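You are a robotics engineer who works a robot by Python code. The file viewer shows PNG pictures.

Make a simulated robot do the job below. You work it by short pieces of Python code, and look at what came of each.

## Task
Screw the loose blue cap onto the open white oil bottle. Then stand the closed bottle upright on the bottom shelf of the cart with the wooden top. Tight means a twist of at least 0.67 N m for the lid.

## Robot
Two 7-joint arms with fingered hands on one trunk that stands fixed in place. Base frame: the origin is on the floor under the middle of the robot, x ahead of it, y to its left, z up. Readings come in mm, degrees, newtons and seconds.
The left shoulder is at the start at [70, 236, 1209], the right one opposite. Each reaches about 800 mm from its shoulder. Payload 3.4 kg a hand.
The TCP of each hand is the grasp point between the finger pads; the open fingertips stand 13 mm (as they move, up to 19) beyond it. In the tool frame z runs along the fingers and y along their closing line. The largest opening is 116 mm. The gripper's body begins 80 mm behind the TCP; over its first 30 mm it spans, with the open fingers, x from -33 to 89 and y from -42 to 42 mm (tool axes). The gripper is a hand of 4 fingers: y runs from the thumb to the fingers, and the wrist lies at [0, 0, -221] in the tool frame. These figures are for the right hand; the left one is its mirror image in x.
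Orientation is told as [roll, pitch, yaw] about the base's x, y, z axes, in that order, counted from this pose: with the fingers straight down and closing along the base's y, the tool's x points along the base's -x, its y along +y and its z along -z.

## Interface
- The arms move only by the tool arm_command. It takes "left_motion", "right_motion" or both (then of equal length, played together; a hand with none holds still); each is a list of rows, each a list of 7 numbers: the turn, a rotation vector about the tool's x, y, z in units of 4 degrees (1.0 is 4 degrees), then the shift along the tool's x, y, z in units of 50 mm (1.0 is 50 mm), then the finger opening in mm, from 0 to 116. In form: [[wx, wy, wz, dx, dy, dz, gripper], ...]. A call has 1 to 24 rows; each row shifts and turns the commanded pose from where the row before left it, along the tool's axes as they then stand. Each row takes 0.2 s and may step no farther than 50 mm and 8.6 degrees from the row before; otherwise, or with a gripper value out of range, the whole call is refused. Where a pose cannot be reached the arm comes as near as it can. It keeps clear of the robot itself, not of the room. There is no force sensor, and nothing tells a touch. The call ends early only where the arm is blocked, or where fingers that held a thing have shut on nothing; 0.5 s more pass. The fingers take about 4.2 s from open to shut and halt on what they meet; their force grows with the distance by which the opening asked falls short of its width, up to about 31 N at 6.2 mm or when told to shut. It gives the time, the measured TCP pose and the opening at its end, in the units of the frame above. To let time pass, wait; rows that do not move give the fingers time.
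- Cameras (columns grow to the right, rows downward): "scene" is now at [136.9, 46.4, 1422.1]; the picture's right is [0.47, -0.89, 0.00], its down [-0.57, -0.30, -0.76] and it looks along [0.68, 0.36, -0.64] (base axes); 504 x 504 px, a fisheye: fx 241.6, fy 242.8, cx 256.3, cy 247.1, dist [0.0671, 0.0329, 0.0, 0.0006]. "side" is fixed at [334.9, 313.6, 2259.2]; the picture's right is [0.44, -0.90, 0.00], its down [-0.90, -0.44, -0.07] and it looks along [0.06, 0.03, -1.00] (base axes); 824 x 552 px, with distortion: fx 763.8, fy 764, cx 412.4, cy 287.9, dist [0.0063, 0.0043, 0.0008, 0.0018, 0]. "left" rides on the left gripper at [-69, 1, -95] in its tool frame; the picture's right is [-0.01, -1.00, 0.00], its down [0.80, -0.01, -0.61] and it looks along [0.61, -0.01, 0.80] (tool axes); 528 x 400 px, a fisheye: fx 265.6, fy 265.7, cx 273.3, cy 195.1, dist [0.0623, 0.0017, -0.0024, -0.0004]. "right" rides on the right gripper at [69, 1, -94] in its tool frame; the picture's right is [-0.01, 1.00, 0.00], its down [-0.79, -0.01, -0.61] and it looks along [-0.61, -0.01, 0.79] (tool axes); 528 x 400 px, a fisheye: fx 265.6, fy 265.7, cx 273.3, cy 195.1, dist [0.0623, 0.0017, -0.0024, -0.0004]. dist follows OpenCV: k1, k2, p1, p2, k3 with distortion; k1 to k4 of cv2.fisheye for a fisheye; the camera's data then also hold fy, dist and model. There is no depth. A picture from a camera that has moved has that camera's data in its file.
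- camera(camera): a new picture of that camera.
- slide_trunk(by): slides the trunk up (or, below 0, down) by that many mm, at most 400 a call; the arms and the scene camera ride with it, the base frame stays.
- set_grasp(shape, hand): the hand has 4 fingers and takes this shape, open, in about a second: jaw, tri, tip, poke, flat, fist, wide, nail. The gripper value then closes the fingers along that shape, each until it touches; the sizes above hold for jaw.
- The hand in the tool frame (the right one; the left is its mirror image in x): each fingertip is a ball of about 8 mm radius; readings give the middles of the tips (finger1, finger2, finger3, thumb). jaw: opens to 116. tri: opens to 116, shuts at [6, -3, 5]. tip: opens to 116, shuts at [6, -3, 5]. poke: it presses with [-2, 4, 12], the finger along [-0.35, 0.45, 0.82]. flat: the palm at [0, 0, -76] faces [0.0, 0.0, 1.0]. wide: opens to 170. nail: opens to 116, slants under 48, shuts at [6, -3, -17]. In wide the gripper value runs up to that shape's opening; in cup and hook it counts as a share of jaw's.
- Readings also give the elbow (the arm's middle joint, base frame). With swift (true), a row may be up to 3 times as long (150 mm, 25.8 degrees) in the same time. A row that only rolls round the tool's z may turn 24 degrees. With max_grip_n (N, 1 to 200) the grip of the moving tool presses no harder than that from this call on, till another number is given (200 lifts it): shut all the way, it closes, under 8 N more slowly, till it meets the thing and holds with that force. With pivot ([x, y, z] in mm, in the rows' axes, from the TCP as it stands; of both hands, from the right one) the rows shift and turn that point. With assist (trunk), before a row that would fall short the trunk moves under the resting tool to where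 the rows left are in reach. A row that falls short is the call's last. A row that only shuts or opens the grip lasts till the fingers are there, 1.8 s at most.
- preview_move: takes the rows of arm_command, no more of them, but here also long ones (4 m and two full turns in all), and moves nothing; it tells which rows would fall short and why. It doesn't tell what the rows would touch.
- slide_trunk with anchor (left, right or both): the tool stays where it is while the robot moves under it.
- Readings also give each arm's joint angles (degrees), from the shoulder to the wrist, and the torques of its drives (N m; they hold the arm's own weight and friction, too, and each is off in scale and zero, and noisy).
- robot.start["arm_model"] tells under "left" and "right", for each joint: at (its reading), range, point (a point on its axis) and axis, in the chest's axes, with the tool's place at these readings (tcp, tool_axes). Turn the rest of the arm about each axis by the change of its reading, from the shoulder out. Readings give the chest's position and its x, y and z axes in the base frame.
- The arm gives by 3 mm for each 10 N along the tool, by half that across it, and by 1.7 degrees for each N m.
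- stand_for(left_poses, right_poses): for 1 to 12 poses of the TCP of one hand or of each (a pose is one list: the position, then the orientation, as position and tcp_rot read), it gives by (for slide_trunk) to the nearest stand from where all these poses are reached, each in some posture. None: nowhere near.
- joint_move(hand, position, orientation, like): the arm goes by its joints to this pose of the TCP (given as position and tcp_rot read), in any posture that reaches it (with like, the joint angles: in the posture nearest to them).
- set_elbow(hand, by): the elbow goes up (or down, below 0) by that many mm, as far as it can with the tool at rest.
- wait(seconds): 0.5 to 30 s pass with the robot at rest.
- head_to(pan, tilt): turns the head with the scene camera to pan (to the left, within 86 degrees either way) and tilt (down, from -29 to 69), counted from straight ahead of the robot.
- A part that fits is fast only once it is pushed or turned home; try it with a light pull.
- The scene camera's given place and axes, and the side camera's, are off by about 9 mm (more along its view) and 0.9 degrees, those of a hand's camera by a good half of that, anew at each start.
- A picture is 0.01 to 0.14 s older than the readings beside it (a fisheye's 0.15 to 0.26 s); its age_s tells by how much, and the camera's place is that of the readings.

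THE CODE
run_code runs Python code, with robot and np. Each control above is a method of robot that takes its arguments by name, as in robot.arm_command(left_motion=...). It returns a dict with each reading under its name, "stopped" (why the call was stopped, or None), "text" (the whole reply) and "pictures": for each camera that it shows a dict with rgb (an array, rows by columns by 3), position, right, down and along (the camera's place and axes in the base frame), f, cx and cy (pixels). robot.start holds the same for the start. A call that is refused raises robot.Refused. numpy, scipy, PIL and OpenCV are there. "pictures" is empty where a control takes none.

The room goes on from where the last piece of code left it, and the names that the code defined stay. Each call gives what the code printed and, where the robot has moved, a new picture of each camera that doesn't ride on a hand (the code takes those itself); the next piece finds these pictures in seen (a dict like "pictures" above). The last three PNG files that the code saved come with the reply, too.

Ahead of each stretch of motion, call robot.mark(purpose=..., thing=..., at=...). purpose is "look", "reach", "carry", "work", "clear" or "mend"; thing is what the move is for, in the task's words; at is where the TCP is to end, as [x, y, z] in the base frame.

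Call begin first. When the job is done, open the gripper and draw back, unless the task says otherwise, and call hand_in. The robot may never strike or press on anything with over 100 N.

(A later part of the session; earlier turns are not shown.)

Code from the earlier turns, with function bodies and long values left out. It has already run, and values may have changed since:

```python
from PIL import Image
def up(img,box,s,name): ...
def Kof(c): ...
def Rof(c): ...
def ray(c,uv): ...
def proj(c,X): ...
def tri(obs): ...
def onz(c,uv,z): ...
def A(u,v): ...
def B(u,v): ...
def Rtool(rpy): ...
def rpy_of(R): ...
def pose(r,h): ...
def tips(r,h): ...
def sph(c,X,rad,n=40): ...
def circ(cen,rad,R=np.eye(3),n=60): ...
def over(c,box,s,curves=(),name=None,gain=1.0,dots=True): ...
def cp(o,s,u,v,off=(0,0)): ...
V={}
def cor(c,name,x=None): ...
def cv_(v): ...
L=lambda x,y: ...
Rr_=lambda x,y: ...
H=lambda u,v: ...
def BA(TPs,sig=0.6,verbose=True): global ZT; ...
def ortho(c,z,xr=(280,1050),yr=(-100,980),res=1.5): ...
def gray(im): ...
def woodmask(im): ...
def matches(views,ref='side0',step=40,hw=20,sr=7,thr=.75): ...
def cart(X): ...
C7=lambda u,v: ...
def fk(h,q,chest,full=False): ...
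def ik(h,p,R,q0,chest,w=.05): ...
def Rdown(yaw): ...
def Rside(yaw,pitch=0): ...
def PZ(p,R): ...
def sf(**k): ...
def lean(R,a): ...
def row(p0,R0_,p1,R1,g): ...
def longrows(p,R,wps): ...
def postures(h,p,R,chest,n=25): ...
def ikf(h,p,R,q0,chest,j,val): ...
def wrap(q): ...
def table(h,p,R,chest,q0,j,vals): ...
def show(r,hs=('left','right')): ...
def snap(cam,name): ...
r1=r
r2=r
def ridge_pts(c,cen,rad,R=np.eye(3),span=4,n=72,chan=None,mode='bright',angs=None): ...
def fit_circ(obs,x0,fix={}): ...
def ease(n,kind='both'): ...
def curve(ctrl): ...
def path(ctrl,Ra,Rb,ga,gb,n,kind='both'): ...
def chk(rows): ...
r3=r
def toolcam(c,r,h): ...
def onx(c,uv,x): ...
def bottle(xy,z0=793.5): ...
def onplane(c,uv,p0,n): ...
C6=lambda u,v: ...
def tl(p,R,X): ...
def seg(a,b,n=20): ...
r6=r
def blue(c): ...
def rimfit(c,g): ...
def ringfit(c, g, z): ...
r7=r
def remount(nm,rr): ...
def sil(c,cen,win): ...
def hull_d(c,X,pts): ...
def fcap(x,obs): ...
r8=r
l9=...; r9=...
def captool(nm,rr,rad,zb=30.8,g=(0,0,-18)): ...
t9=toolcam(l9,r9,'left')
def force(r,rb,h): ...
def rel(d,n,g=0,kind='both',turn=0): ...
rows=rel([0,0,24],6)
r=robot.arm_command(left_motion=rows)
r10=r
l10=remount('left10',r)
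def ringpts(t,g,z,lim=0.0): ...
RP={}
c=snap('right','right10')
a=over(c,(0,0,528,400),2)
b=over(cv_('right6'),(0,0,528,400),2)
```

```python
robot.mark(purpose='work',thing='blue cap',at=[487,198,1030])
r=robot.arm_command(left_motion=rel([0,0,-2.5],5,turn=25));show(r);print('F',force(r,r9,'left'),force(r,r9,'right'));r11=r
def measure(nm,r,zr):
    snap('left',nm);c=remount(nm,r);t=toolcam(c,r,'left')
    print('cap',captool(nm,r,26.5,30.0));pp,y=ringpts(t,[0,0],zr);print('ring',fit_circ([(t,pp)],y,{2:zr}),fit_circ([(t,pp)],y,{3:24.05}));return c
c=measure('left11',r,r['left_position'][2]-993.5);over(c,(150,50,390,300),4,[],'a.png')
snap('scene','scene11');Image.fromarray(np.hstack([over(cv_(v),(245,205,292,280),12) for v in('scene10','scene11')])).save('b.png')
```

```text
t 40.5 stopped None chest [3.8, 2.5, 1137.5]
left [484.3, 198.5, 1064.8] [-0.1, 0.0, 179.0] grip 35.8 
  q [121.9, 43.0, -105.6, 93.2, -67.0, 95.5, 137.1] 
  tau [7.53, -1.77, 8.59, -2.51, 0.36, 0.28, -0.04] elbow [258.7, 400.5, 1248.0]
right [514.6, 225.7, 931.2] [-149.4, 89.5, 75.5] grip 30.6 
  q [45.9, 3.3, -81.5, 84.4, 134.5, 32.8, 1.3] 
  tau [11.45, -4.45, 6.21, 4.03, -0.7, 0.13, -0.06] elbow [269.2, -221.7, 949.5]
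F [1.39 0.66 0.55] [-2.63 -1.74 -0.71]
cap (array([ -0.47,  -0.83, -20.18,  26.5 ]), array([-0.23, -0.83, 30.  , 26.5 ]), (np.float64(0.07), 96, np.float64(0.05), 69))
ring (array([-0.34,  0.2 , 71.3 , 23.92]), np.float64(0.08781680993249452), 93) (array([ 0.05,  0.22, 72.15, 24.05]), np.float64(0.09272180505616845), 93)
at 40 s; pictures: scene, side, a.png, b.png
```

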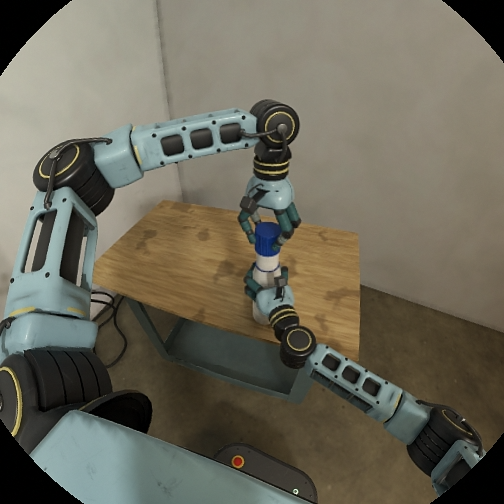

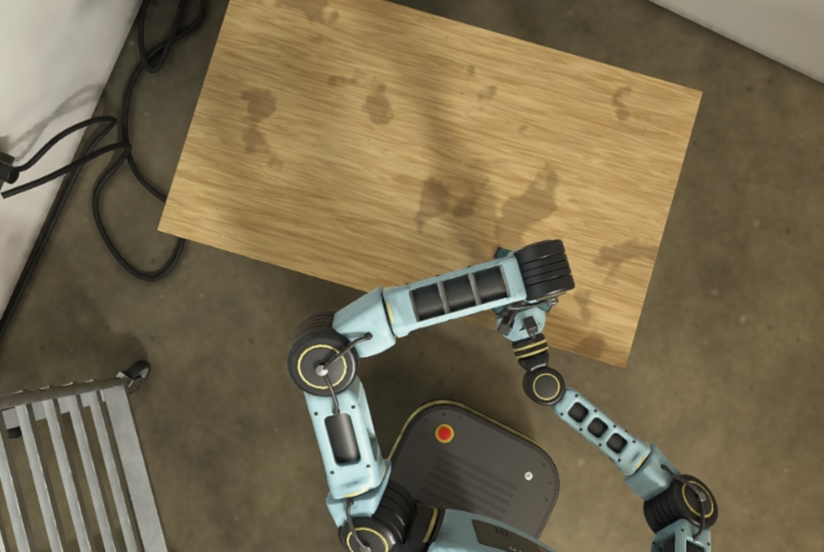

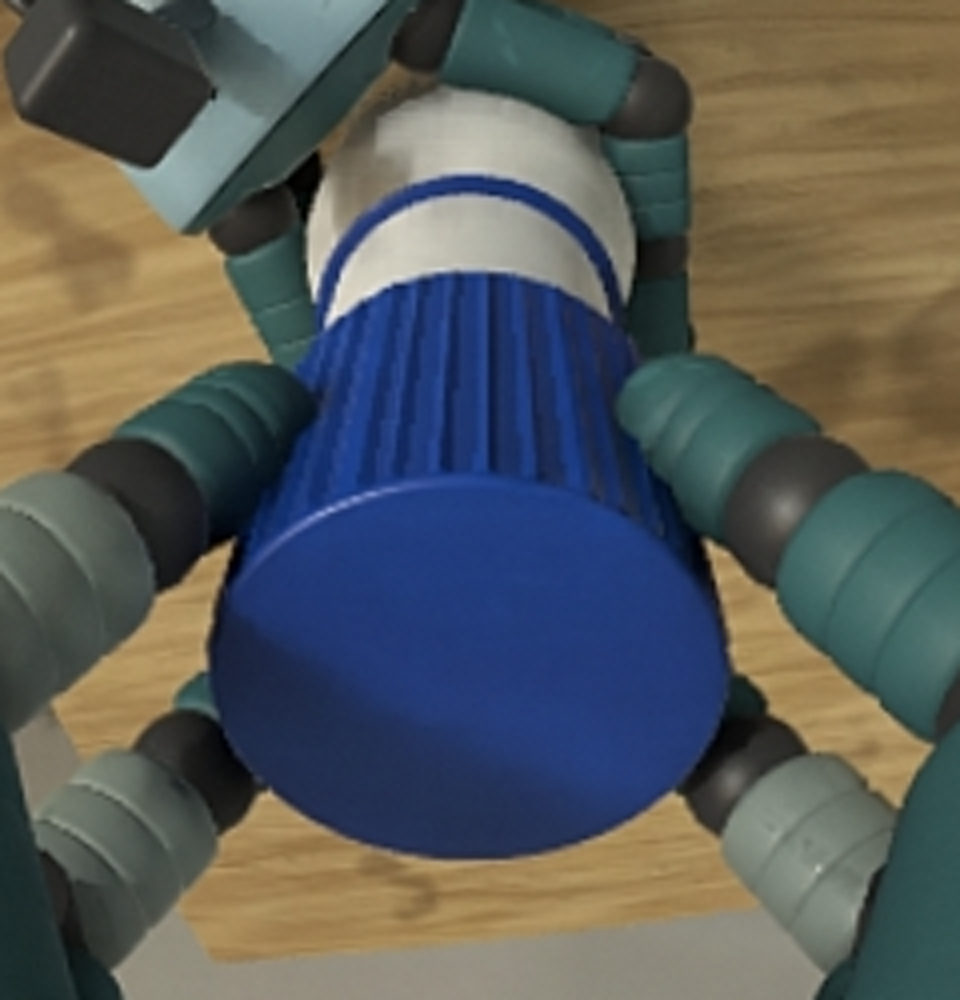

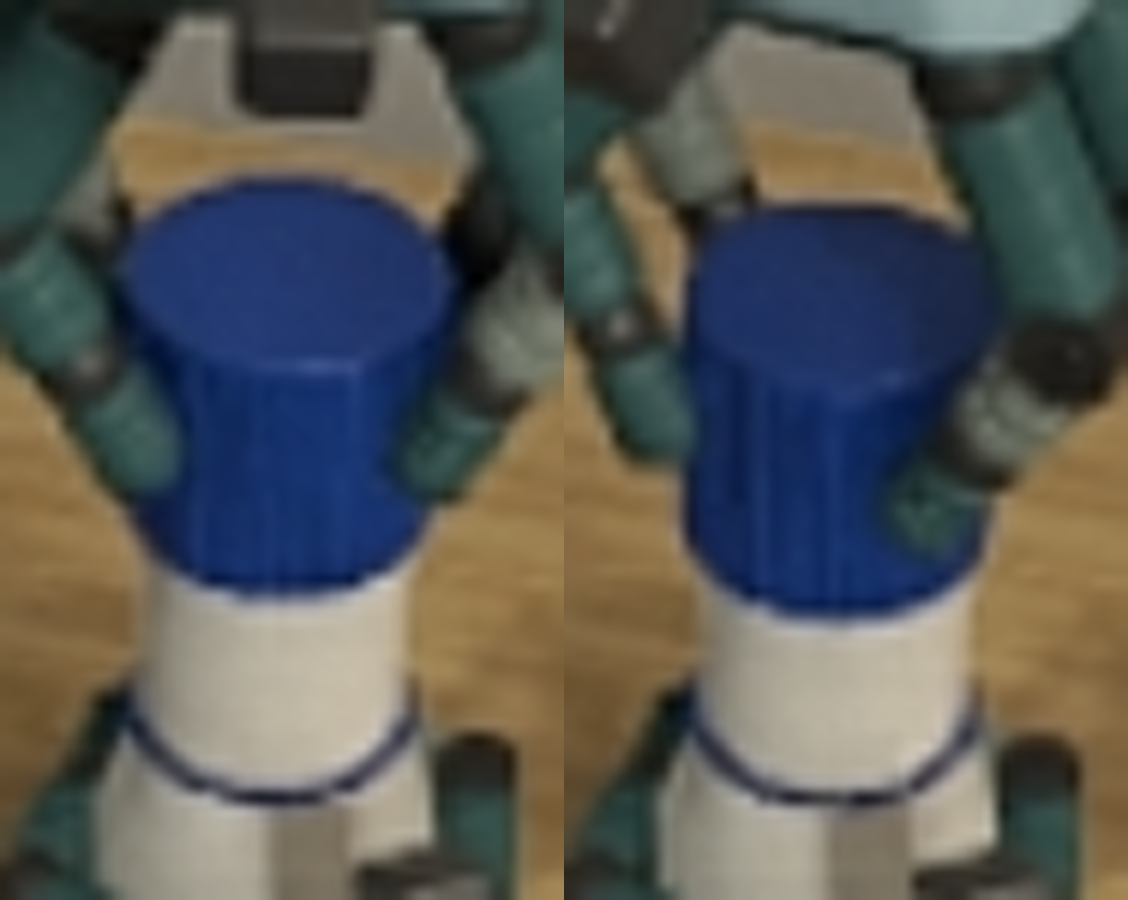

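```python
for d,n in (([.7,0,14],4),([0,0,14],4),([0,0,7],2),([0,0,4],2),([0,0,3],1)):
    r=robot.arm_command(left_motion=rel(d,n));F=force(r,r9,'left');print(r['left_position'],r['left_tcp_rot'],F,force(r,r9,'right'),r['stopped'])
    if F[2]>5 or r['stopped']: break
r12=r;show(r)
c=snap('left','left12');over(c,(150,50,390,300),4,[],'a.png')
c=snap('right','right12');over(c,(0,0,528,400),2,[],'b.png')
snap('scene','scene12');Image.fromarray(np.hstack([over(cv_(v),(245,205,292,280),12) for v in('scene11','scene12')])).save('c.png')
```

```text
[485.3, 198.1, 1051.6] [-0.1, 0.0, 179.0] [0.45 0.02 0.92] [-0.18  0.54 -0.37] None
[486.0, 198.7, 1038.3] [-0.1, 0.0, 179.0] [-0.42  0.18  0.95] [-0.21  0.18 -0.41] None
[485.6, 199.3, 1030.7] [0.0, 0.0, 179.0] [ 0.33 -0.65 -0.16] [ 0.96  1.77 -0.47] None
[485.4, 198.8, 1028.5] [0.2, -0.1, 179.0] [-0.47 -4.02  2.88] [-0.48  1.87 -0.56] None
[484.7, 197.5, 1028.2] [0.2, 0.0, 179.0] [ 0.18 -3.86  9.23] [-2.11  1.05 -1.41] None
t 46.2 stopped None chest [2.2, 1.5, 1139.3]
left [484.7, 197.5, 1028.2] [0.2, 0.0, 179.0] grip 36.1 
  q [118.4, 44.5, -107.1, 96.2, -69.8, 91.2, 137.8] 
  tau [5.04, -1.06, 4.11, -2.39, -0.51, 0.85, -0.09] elbow [262.6, 409.4, 1236.4]
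right [513.7, 227.0, 931.2] [-158.8, 89.5, 66.5] grip 30.6 
  q [46.0, 3.0, -81.5, 84.0, 134.5, 32.7, 1.3] 
  tau [12.42, -3.55, 6.48, 4.26, -0.62, 0.54, -0.04] elbow [269.8, -222.7, 953.2]
at 46 s; pictures: scene, side, a.png, b.png, c.png
```

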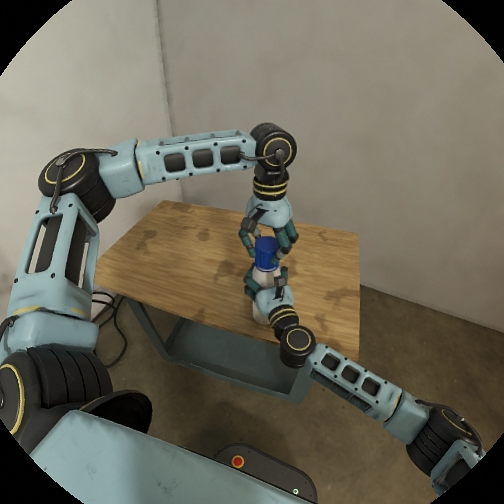

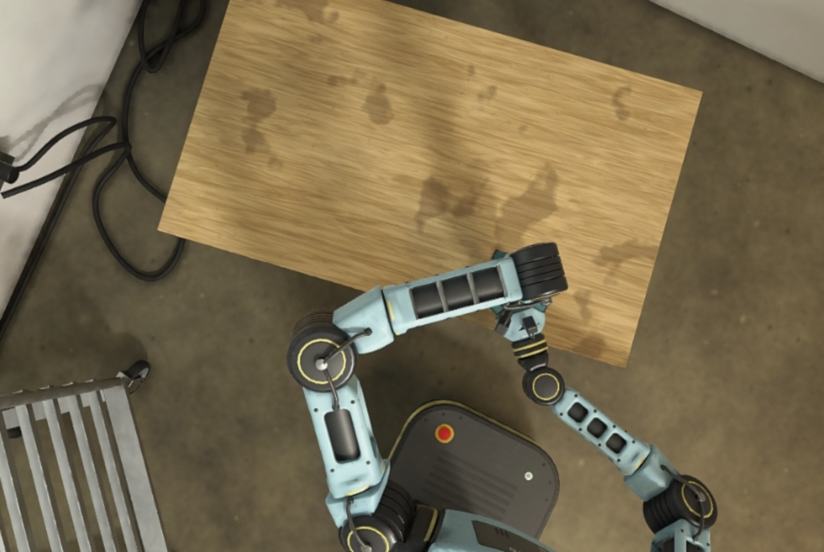

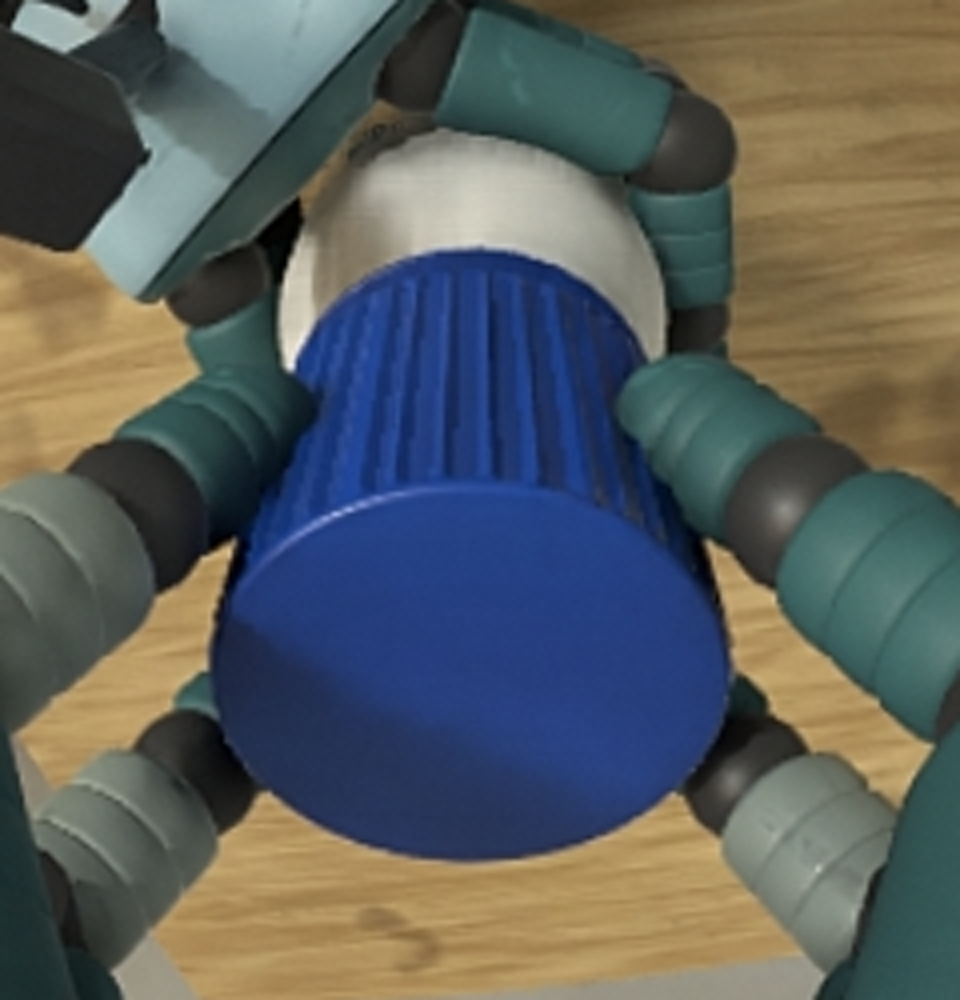

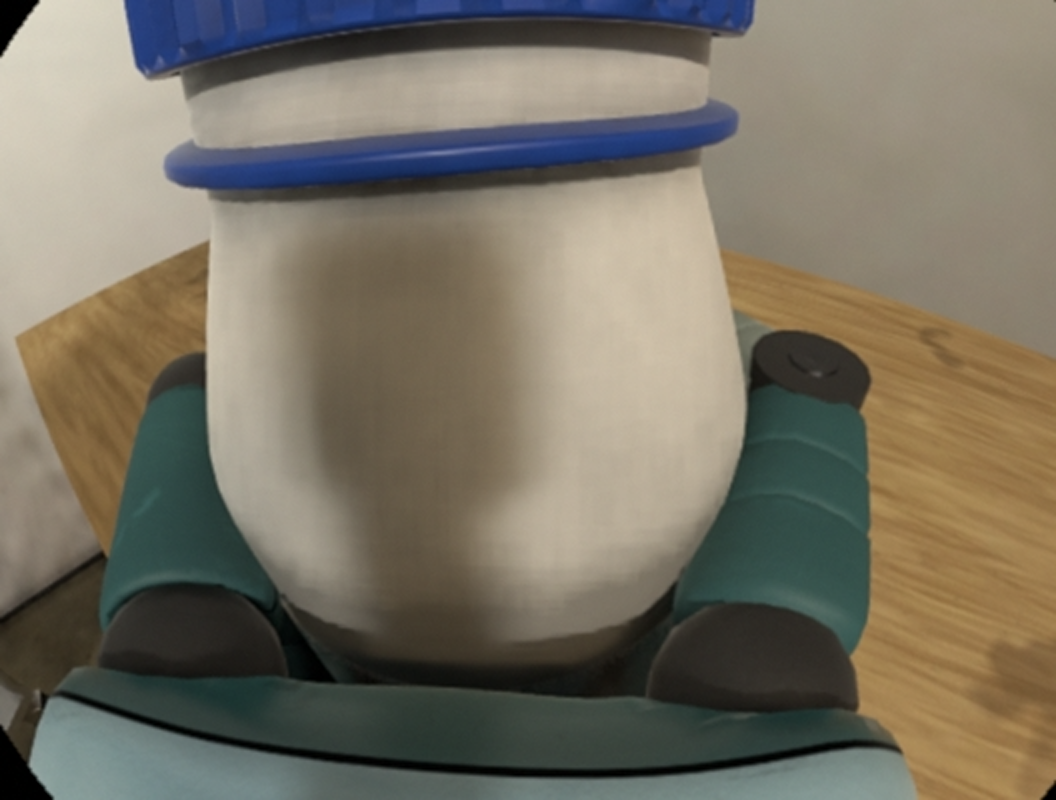

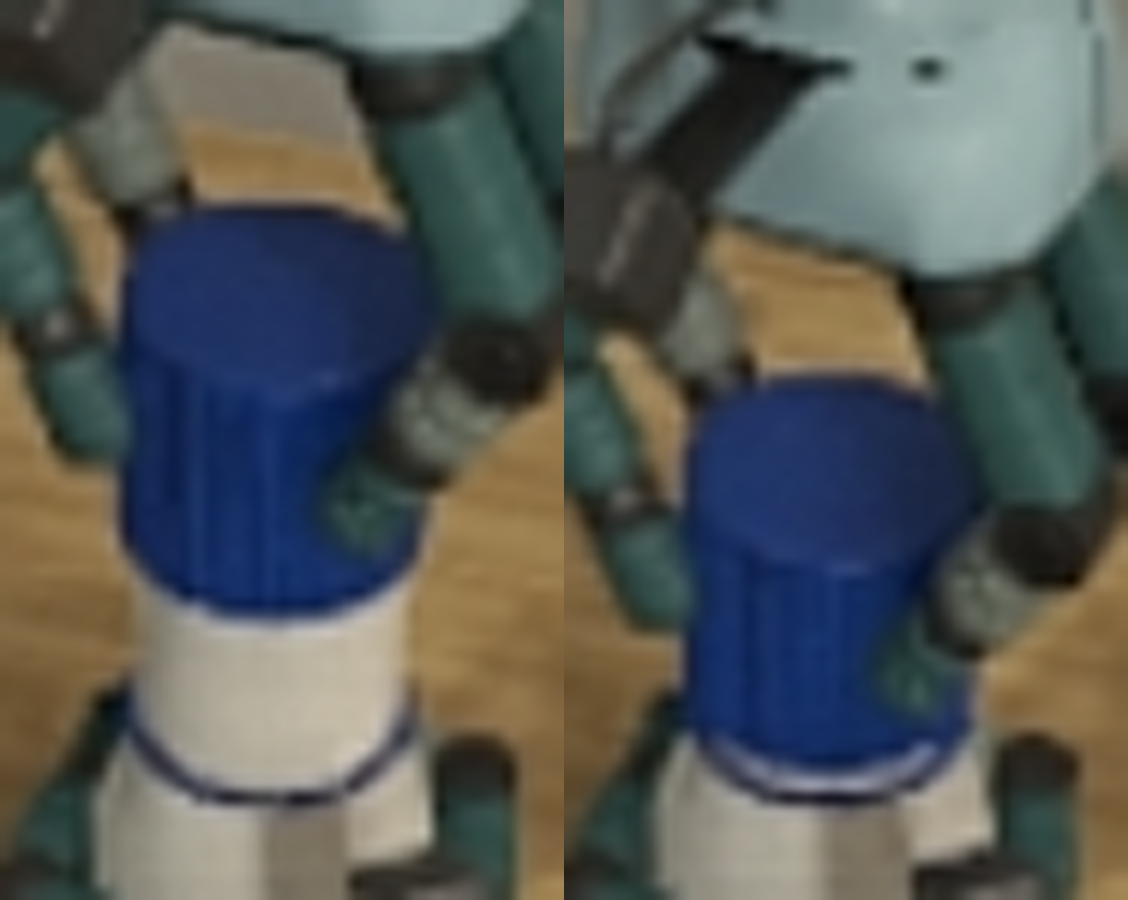

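```python
def gap(c):
    b=blue(c)[:110,205:245].mean(1);k=np.where(np.diff((b>15).astype(int))!=0)[0]
    return [round(float(i+(15-b[i])/(b[i+1]-b[i])),1) for i in k]
yawc=179.0;LOG=[]
def turn(a,n,d=(0,0,0),kind='both'):
    global yawc
    r=robot.arm_command(left_motion=rel(list(d),n,turn=a,kind=kind));yawc-=a
    c=robot.camera(camera='right')['pictures']['right'];LOG.append((yawc,r,c))
    print('turned',round(179-yawc),'lag',round(float(wrap(r['left_tcp_rot'][2]-yawc)),1),'q7',r['left_joint angles'][6],'tau7',r['left_joint torques'][6],r['left_position'],'F',force(r,r9,'left'),'Rtau6',r['right_joint torques'][5],'gap',gap(c),'grip',r['left_grip_width'],r['stopped'])
    return r
print(gap(cv_('right12')))
for a,n,d in ((80,7,(0.5,.8,.3)),(60,5,(0,0,.5)),(45,4,(0,0,.4)),(30,3,(0,0,.3)),(30,3,(0,0,.3))):
    r=turn(a,n,d)
    if abs(r['left_joint torques'][6]+.06)>.35 or r['stopped']: break
over(LOG[-1][2],(0,0,528,400),2,[],'b.png');
```

```text
[10.1, 65.2, 87.6]
turned 80 lag 0.2 q7 59.1 tau7 -0.12 [485.0, 196.3, 1027.7] F [-2.4  -0.37  9.61] Rtau6 -0.05 gap [19.4, 66.1, 88.2] grip 36.0 None
turned 140 lag 0.1 q7 -0.3 tau7 -0.14 [484.3, 196.7, 1026.6] F [-2.1  -0.09  9.14] Rtau6 -0.05 gap [26.0, 66.0, 88.2] grip 36.0 None
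turned 185 lag 0.0 q7 -45.0 tau7 -0.13 [484.4, 197.6, 1026.1] F [-2.56 -0.28  8.88] Rtau6 -0.16 gap [31.0, 66.1, 87.9] grip 36.0 None
turned 215 lag 0.2 q7 -74.5 tau7 -0.12 [484.3, 197.6, 1025.8] F [-2.55  0.12  8.88] Rtau6 -0.12 gap [34.8, 66.6, 88.5] grip 36.0 None
turned 245 lag 0.6 q7 -104.1 tau7 -0.22 [483.9, 198.0, 1025.5] F [-0.92 -1.51  6.35] Rtau6 0.3 gap [38.2, 66.4, 88.5] grip 36.0 None
at 54 s; pictures: scene, side, b.png
```

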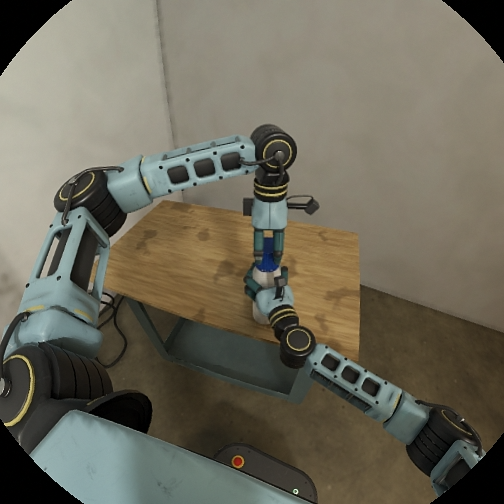

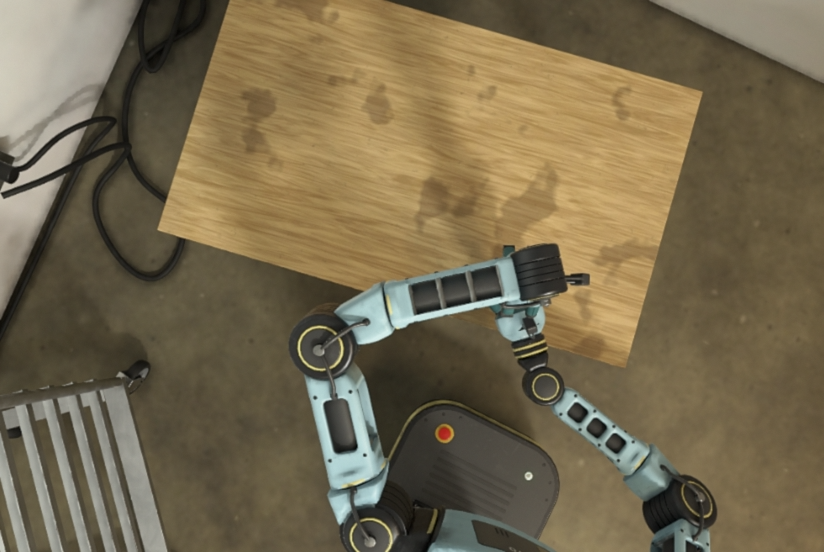

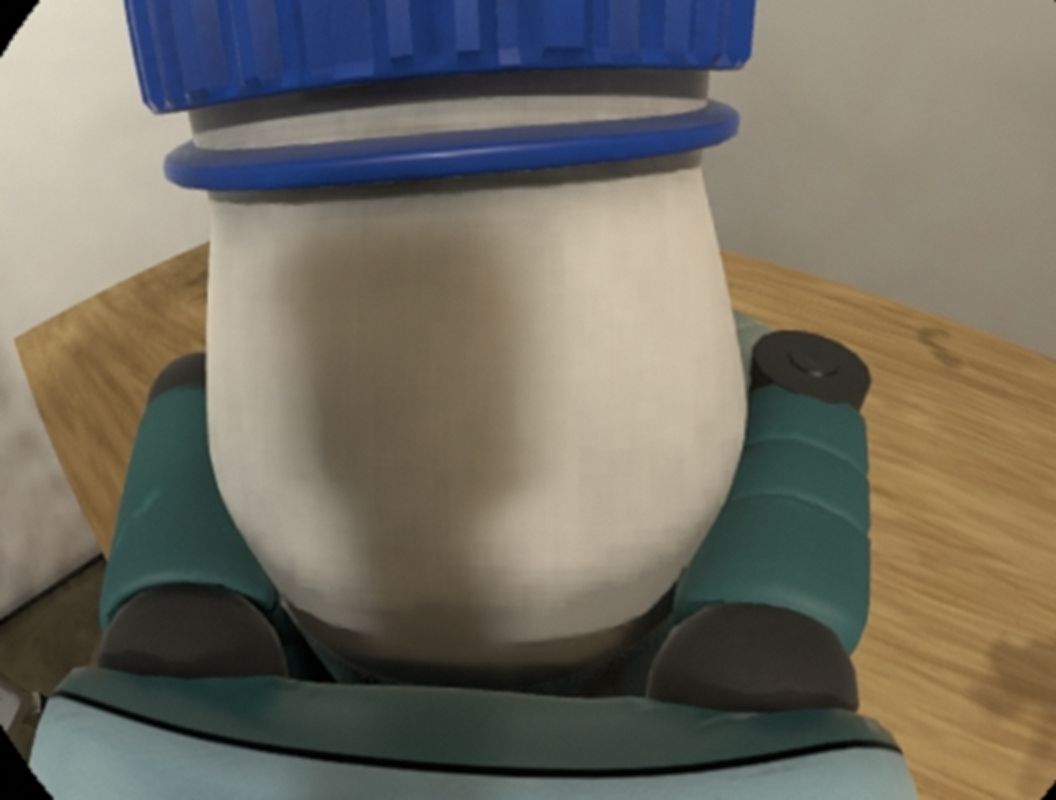

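```python
for k in range(4):
    tq=-(r['left_joint torques'][6]+.06)
    if tq>.6 or r['left_joint angles'][6]<-154 or r['stopped']: break
    r=turn(15 if tq<.35 else 10,2,(0,0,.15))
show(r);print(r['left_fingertips'])
over(LOG[-1][2],(0,0,528,400),2,[],'b.png');c=snap('left','left13');over(c,(0,0,528,400),2,[],'a.png');
```

```text
turned 260 lag 1.4 q7 -118.3 tau7 -0.79 [485.7, 198.6, 1026.2] F [-1.96 -1.11  6.44] Rtau6 -0.49 gap [39.4, 66.7, 88.9] grip 36.0 None
t 54.9 stopped None chest [2.7, 1.8, 1139.1]
left [485.7, 198.6, 1026.2] [-0.2, 0.2, -79.6] grip 36.0 
  q [105.2, 45.6, -90.4, 95.9, -78.3, 99.5, -118.3] 
  tau [5.9, -0.13, 6.61, -0.67, -0.67, 0.07, -0.79] elbow [274.1, 410.1, 1193.6]
right [515.7, 226.2, 931.3] [-149.0, 89.3, 74.6] grip 30.2 
  q [45.6, 2.6, -81.4, 83.9, 134.4, 34.1, 1.0] 
  tau [11.64, -5.48, 5.83, 5.48, -0.91, -0.49, -0.11] elbow [267.7, -220.8, 950.5]
[[-18.9, 23.8, 3.4], [19.6, 24.4, 4.3], [19.3, -24.0, 3.9], [-20.0, -23.2, 2.6]]
at 55 s; pictures: scene, side, b.png, a.png
```

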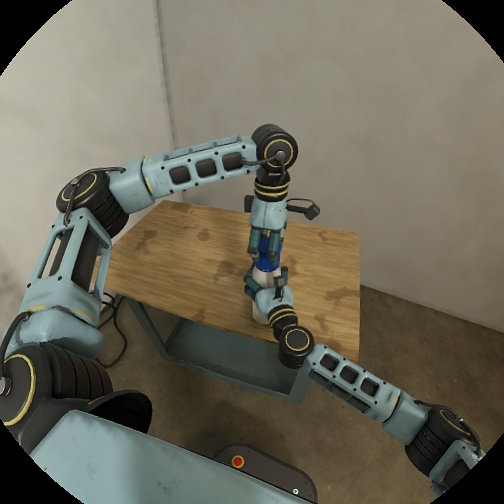

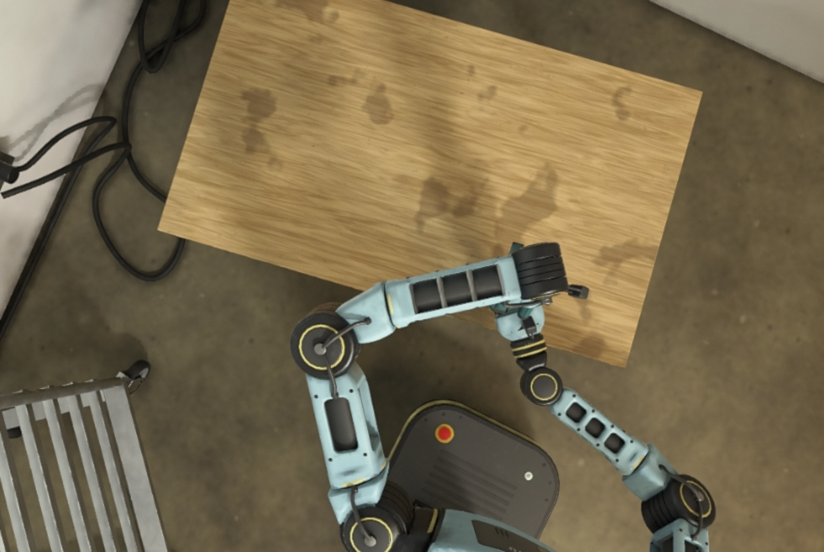

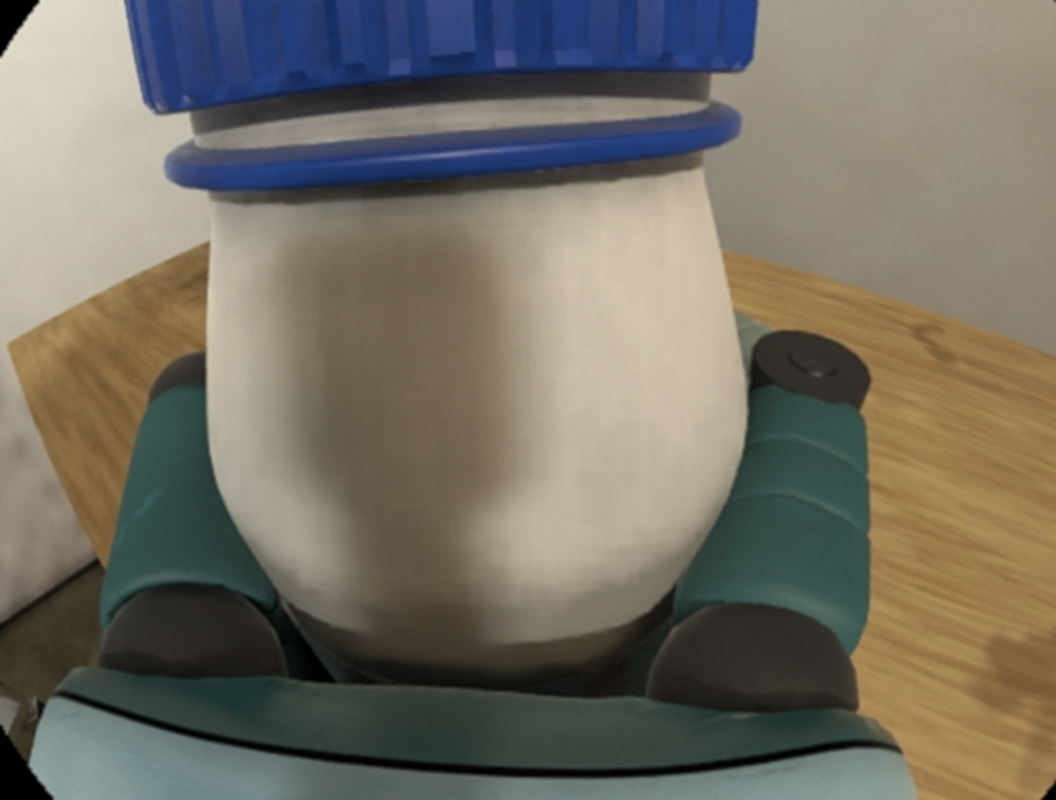

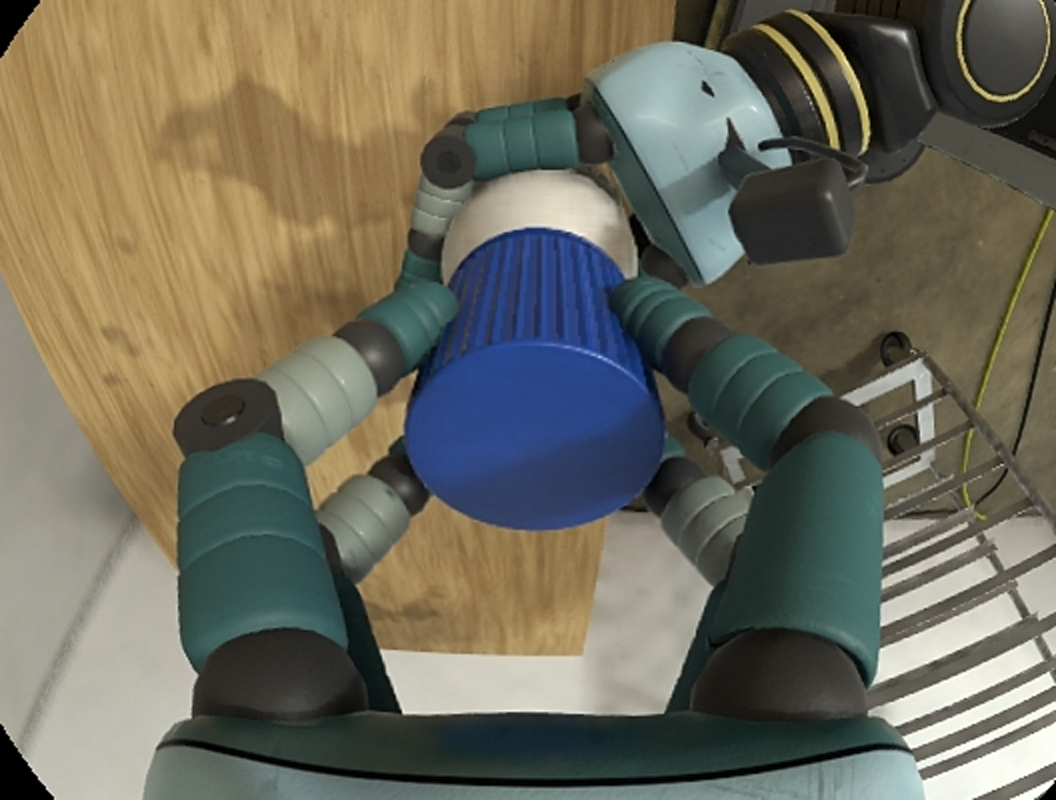

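```python
r=turn(7,2);show(r);r14=r
Image.fromarray(np.vstack([over(l[2],(50,0,400,110),3) for l in LOG[-3:]])).save('a.png')
```

```text
turned 267 lag 2.1 q7 -124.6 tau7 -0.95 [485.3, 198.9, 1026.0] F [-1.92 -2.24  8.29] Rtau6 -0.5 gap [40.5, 67.5, 89.8] grip 36.0 None
t 55.9 stopped None chest [2.3, 1.8, 1139.2]
left [485.3, 198.9, 1026.0] [-0.1, 0.1, -85.9] grip 36.0 
  q [104.7, 45.8, -89.9, 96.2, -78.7, 99.5, -124.6] 
  tau [5.59, -0.78, 5.26, -1.4, -0.78, 0.31, -0.95] elbow [271.7, 410.4, 1192.8]
right [515.8, 226.2, 931.3] [-156.6, 89.5, 66.6] grip 30.1 
  q [45.5, 2.3, -81.5, 83.8, 134.3, 34.7, 0.9] 
  tau [11.39, -5.05, 5.76, 5.6, -0.93, -0.5, -0.11] elbow [270.3, -218.5, 949.8]
at 56 s; pictures: scene, side, a.png
```

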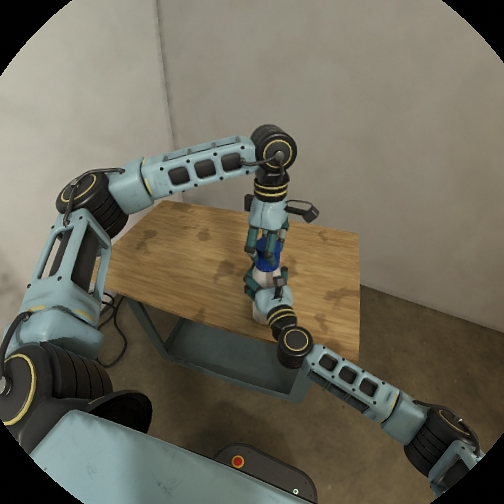

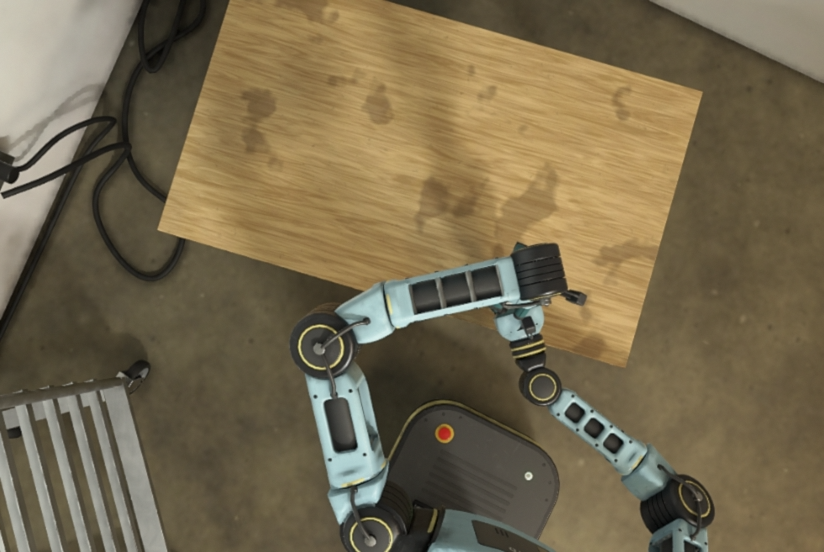

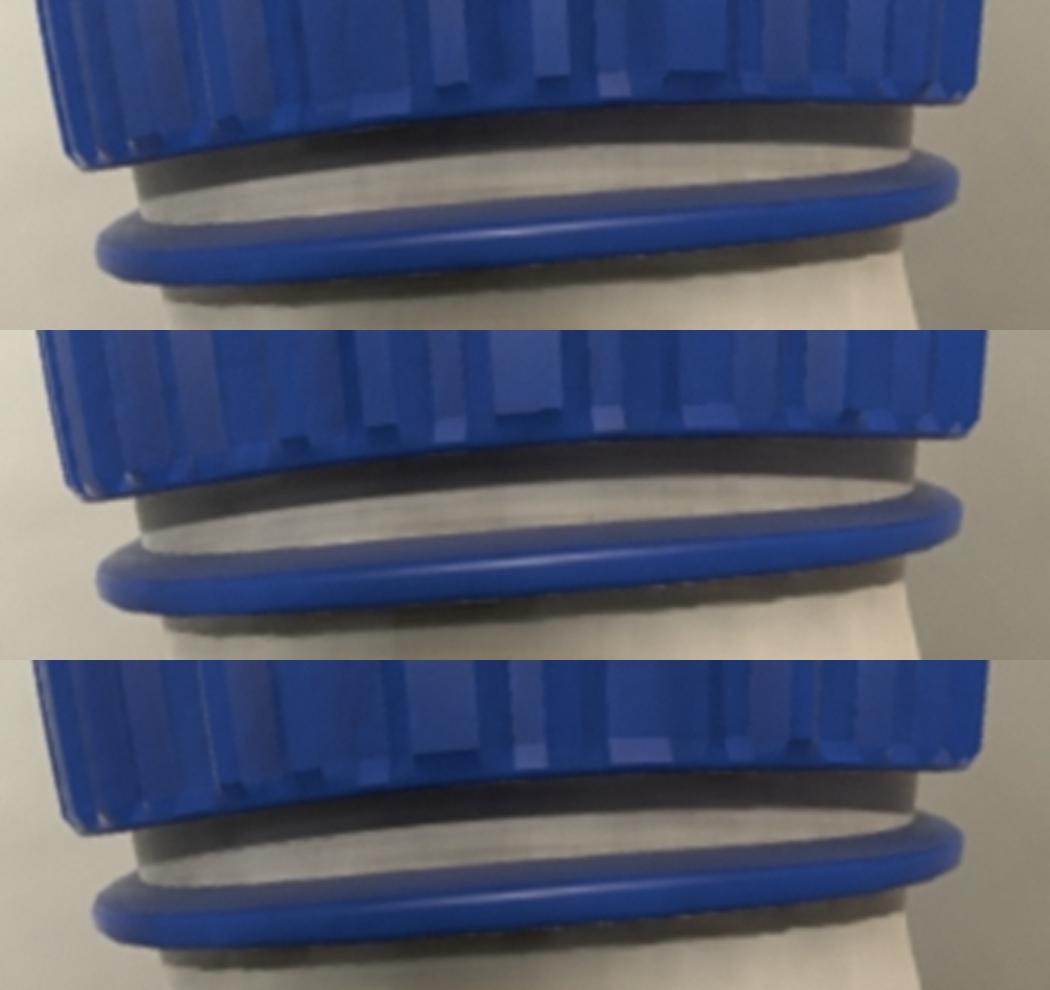

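```python
p,R=np.array([485.5,198.5,1026.]),Rdown(yawc)
park=np.array([235,425,1010.])
w=path([p,p+[0,0,70],[420,262,1092],[300,370,1025],park],R,Rdown(-45),62,116,18)
rows=[[0,0,0,0,0,-3.5/50,62],[0,0,0,0,0,0,62],[0,0,0,0,0,0,62]]+chk(longrows(p,R,w))
pv=robot.preview_move(left_motion=rows)['text'];print(pv)
if pv.startswith('every'):
    robot.mark(purpose='clear',thing='blue cap',at=[235,425,1010])
    r=robot.arm_command(left_motion=[[0,0,0,0,0,-3/50,0],[0,0,0,0,0,0,62]]);show(r,['left'])
    if r['left_grip_width']>55:
        r=robot.arm_command(left_motion=rows[3:]);show(r);r15=r
        c=snap('right','right15');print(gap(c));Image.fromarray(np.vstack([over(l,(50,0,400,110),3) for l in (LOG[-1][2],c)])).save('a.png')
        c=snap('scene','scene15');over(c,(190,170,340,370),5,bottle([486,198]),'c.png')
```

```text
rows 18 max step 34.6 max turn 3.7
every row is in reach
left fingertips at the last pose, as now bent (base frame): [[265.0, 428.0, 1007.0], [238.0, 455.0, 1006.0], [204.0, 421.0, 1006.0], [232.0, 394.0, 1007.0]]
t 57.4 stopped None chest [5.0, 0.5, 1138.2]
left [485.9, 199.5, 1025.6] [-0.1, 0.2, -87.9] grip 62.6 
  q [104.6, 45.9, -89.8, 96.4, -78.7, 99.6, -126.6] 
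  tau [8.12, -0.34, 9.26, -1.67, 0.13, 0.07, -0.06] elbow [271.2, 414.6, 1194.9]
t 61.5 stopped None chest [2.5, 2.7, 1138.7]
left [234.9, 424.4, 1010.6] [0.1, -0.1, -44.8] grip 115.8 
  q [99.7, 120.9, -75.1, 137.5, -76.0, 109.1, -116.5] 
  tau [-0.7, -0.81, 7.28, -2.06, 0.18, -0.05, -0.04] elbow [-44.0, 486.9, 1125.3]
right [515.2, 226.1, 931.3] [-134.1, 89.6, 90.9] grip 30.1 
  q [47.2, 3.5, -82.7, 84.3, 135.0, 33.3, 2.6] 
  tau [11.51, -3.85, 5.77, 4.61, -0.62, 0.08, -0.15] elbow [275.7, -224.4, 954.3]
[40.1, 67.3, 89.7]
at 61 s; pictures: scene, side, a.png, c.png
```

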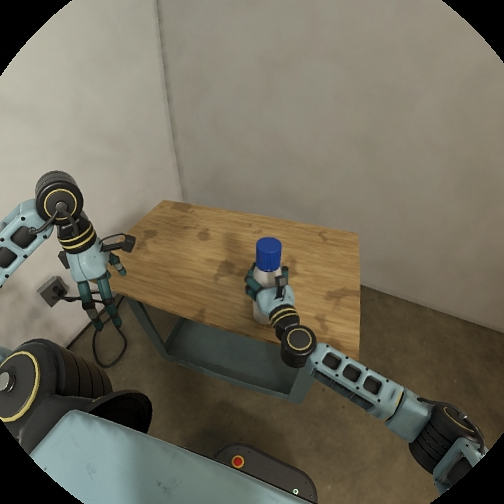

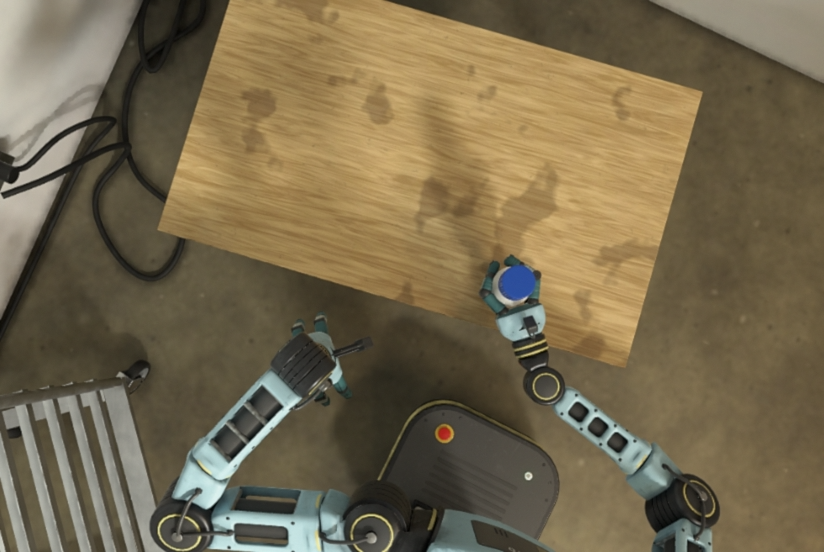

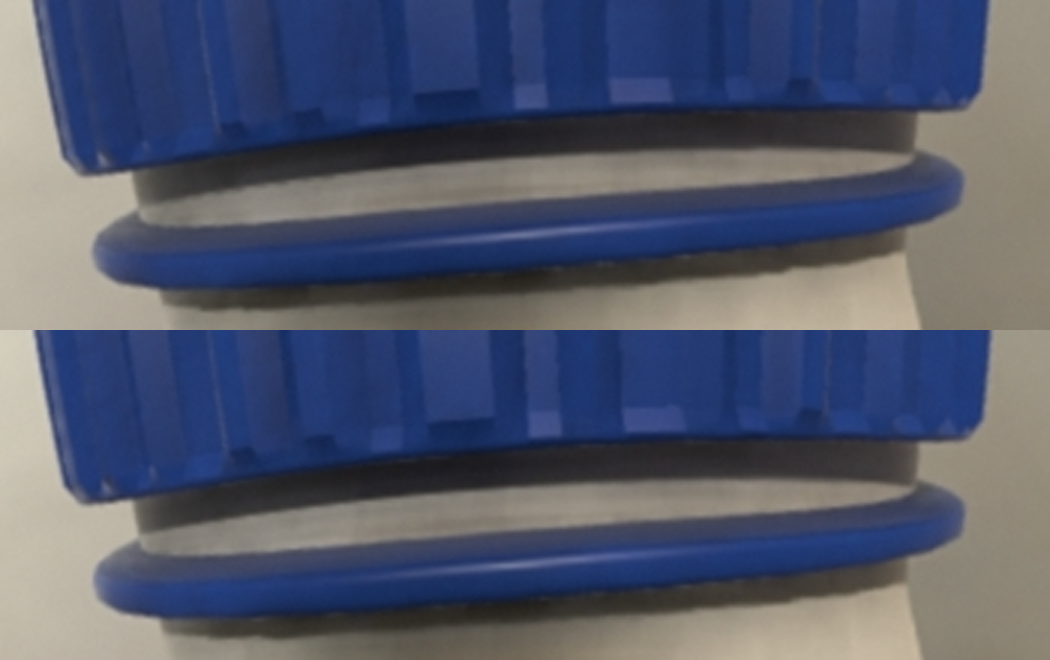

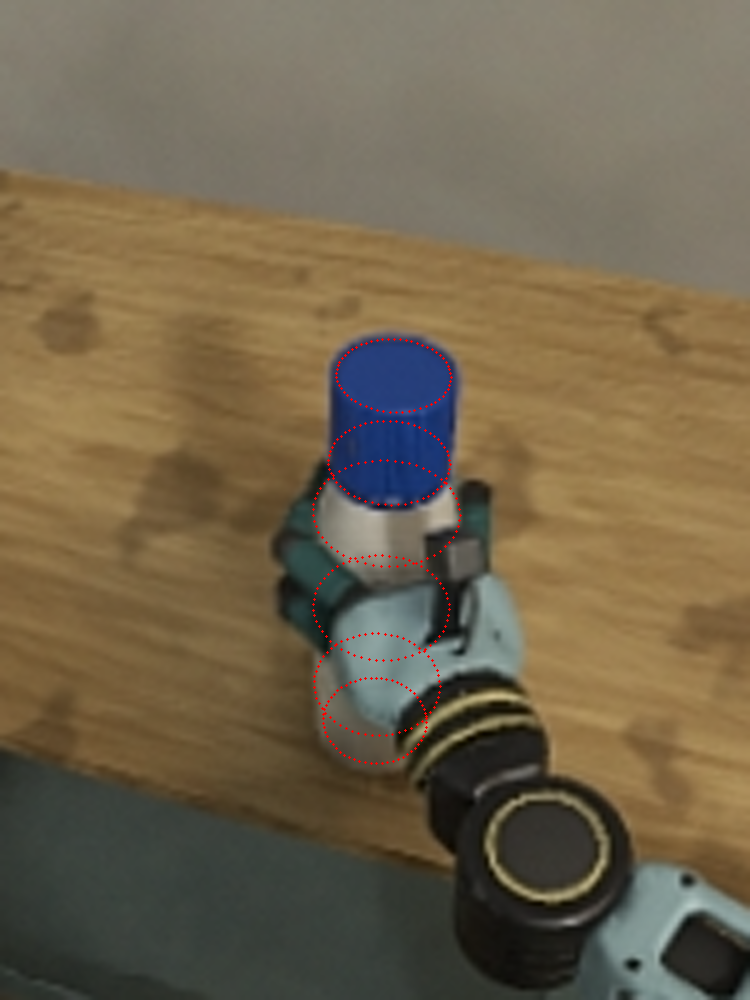

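```python
def tcp_for(xy,z,yaw): return np.r_[xy,z]+40.5*Rside(yaw)[:,2]
p,R=np.array(r15['right_position']),Rside(45)
tg=tcp_for([325,120],1020,62)
w=path([p,p+[0,0,45],[430,190,1010],tg],R,Rside(62),0,0,13)
rows=chk(longrows(p,R,w));pv=robot.preview_move(right_motion=rows)['text'];print(pv)
if pv.startswith('every'):
    robot.mark(purpose='carry',thing='closed oil bottle',at=[565,245,275])
    r=robot.arm_command(right_motion=rows);show(r);r16=r;print(pose(r,'right')[1],force(r,r15,'right'))
    c=snap('right','right16');print(gap(c))
    c=snap('left','left16');over(c,(0,0,528,400),2,[],'a.png')
```

```text
rows 13 max step 27.1 max turn 2.0
every row is in reach
right fingertips at the last pose, as now bent (base frame): [[357.0, 148.0, 1039.0], [356.0, 148.0, 1001.0], [333.0, 161.0, 1001.0], [332.0, 161.0, 1039.0]]
t 64.6 stopped None chest [2.3, 2.2, 1138.7]
left [235.1, 424.3, 1010.6] [0.1, -0.2, -44.8] grip 115.8 
  q [99.6, 120.9, -75.1, 137.4, -76.1, 109.0, -116.6] 
  tau [-0.43, -0.81, 6.91, -1.78, 0.09, 0.07, -0.06] elbow [-44.0, 486.9, 1125.3]
right [345.3, 155.1, 1020.5] [-132.8, 89.5, 108.9] grip 30.1 
  q [54.3, 28.8, -89.8, 132.9, 154.5, 40.3, -12.1] 
  tau [8.9, -1.3, 6.17, 4.05, -1.08, -0.24, -0.15] elbow [276.8, -343.9, 989.6]
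[[ 0.    0.88  0.47]
 [-0.01 -0.47  0.88]
 [ 1.   -0.01  0.01]] [ 1.06  2.6  -0.54]
[40.4, 67.4, 89.8]
at 65 s; pictures: scene, side, a.png
```

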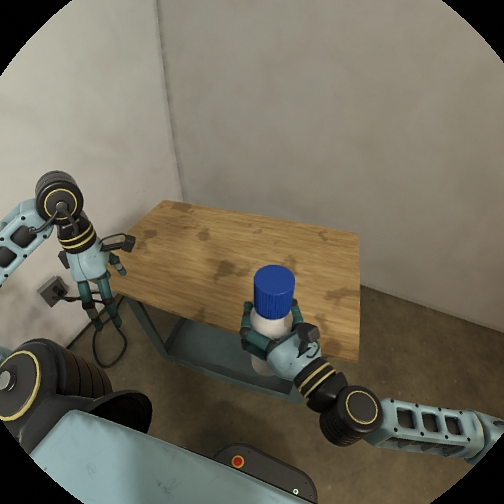

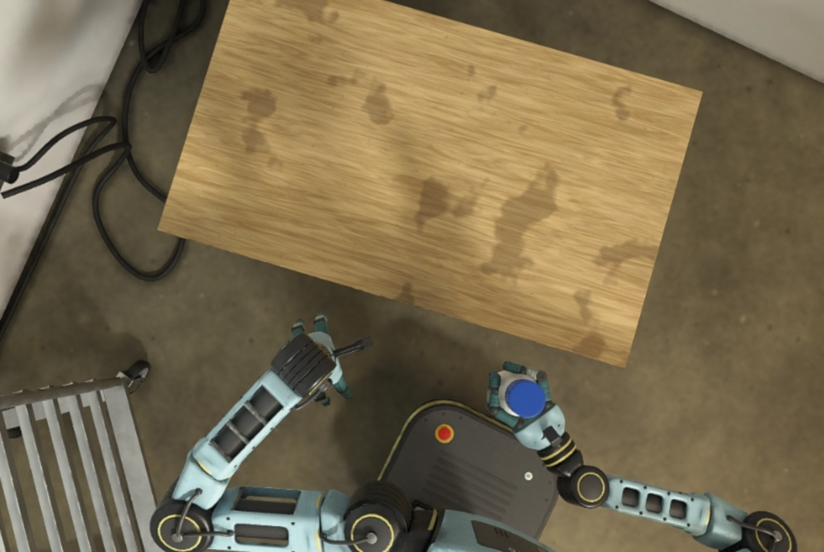

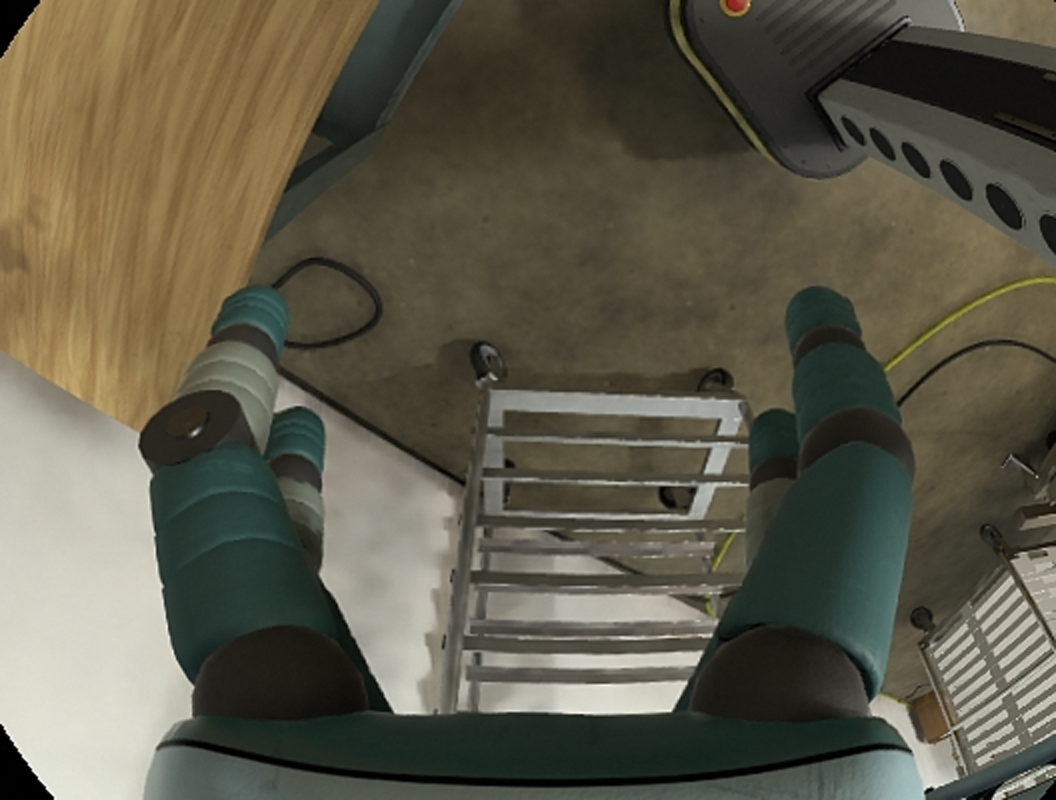

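```python
remount('left16',r16);V['scene16']=('scene',seen['scene'])
r=robot.slide_trunk(by=-400);show(r);r17=r
snap('left','left17');c=remount('left17',r);over(c,(0,0,528,400),2,[],'a.png')
c=snap('scene','scene17');over(c,(0,0,504,504),2,[],'b.png')
c=snap('right','right17');over(c,(0,0,528,400),2,[],'c.png');
```

```text
t 70.0 stopped None chest [1.4, 0.6, 738.7]
left [234.4, 424.2, 610.6] [0.1, -0.1, -44.8] grip 115.8 
  q [100.2, 120.8, -75.5, 137.4, -76.1, 109.4, -116.6] 
  tau [-0.93, -1.3, 6.76, -1.47, 0.01, -0.06, -0.07] elbow [-44.6, 486.9, 726.7]
right [346.1, 154.3, 619.5] [-136.3, 89.5, 105.4] grip 30.1 
  q [54.9, 28.7, -90.1, 132.9, 154.4, 40.5, -11.5] 
  tau [8.87, -1.46, 6.47, 3.65, -1.09, -0.35, -0.1] elbow [276.5, -343.7, 593.3]
at 70 s; pictures: scene, side, a.png, b.png, c.png
```

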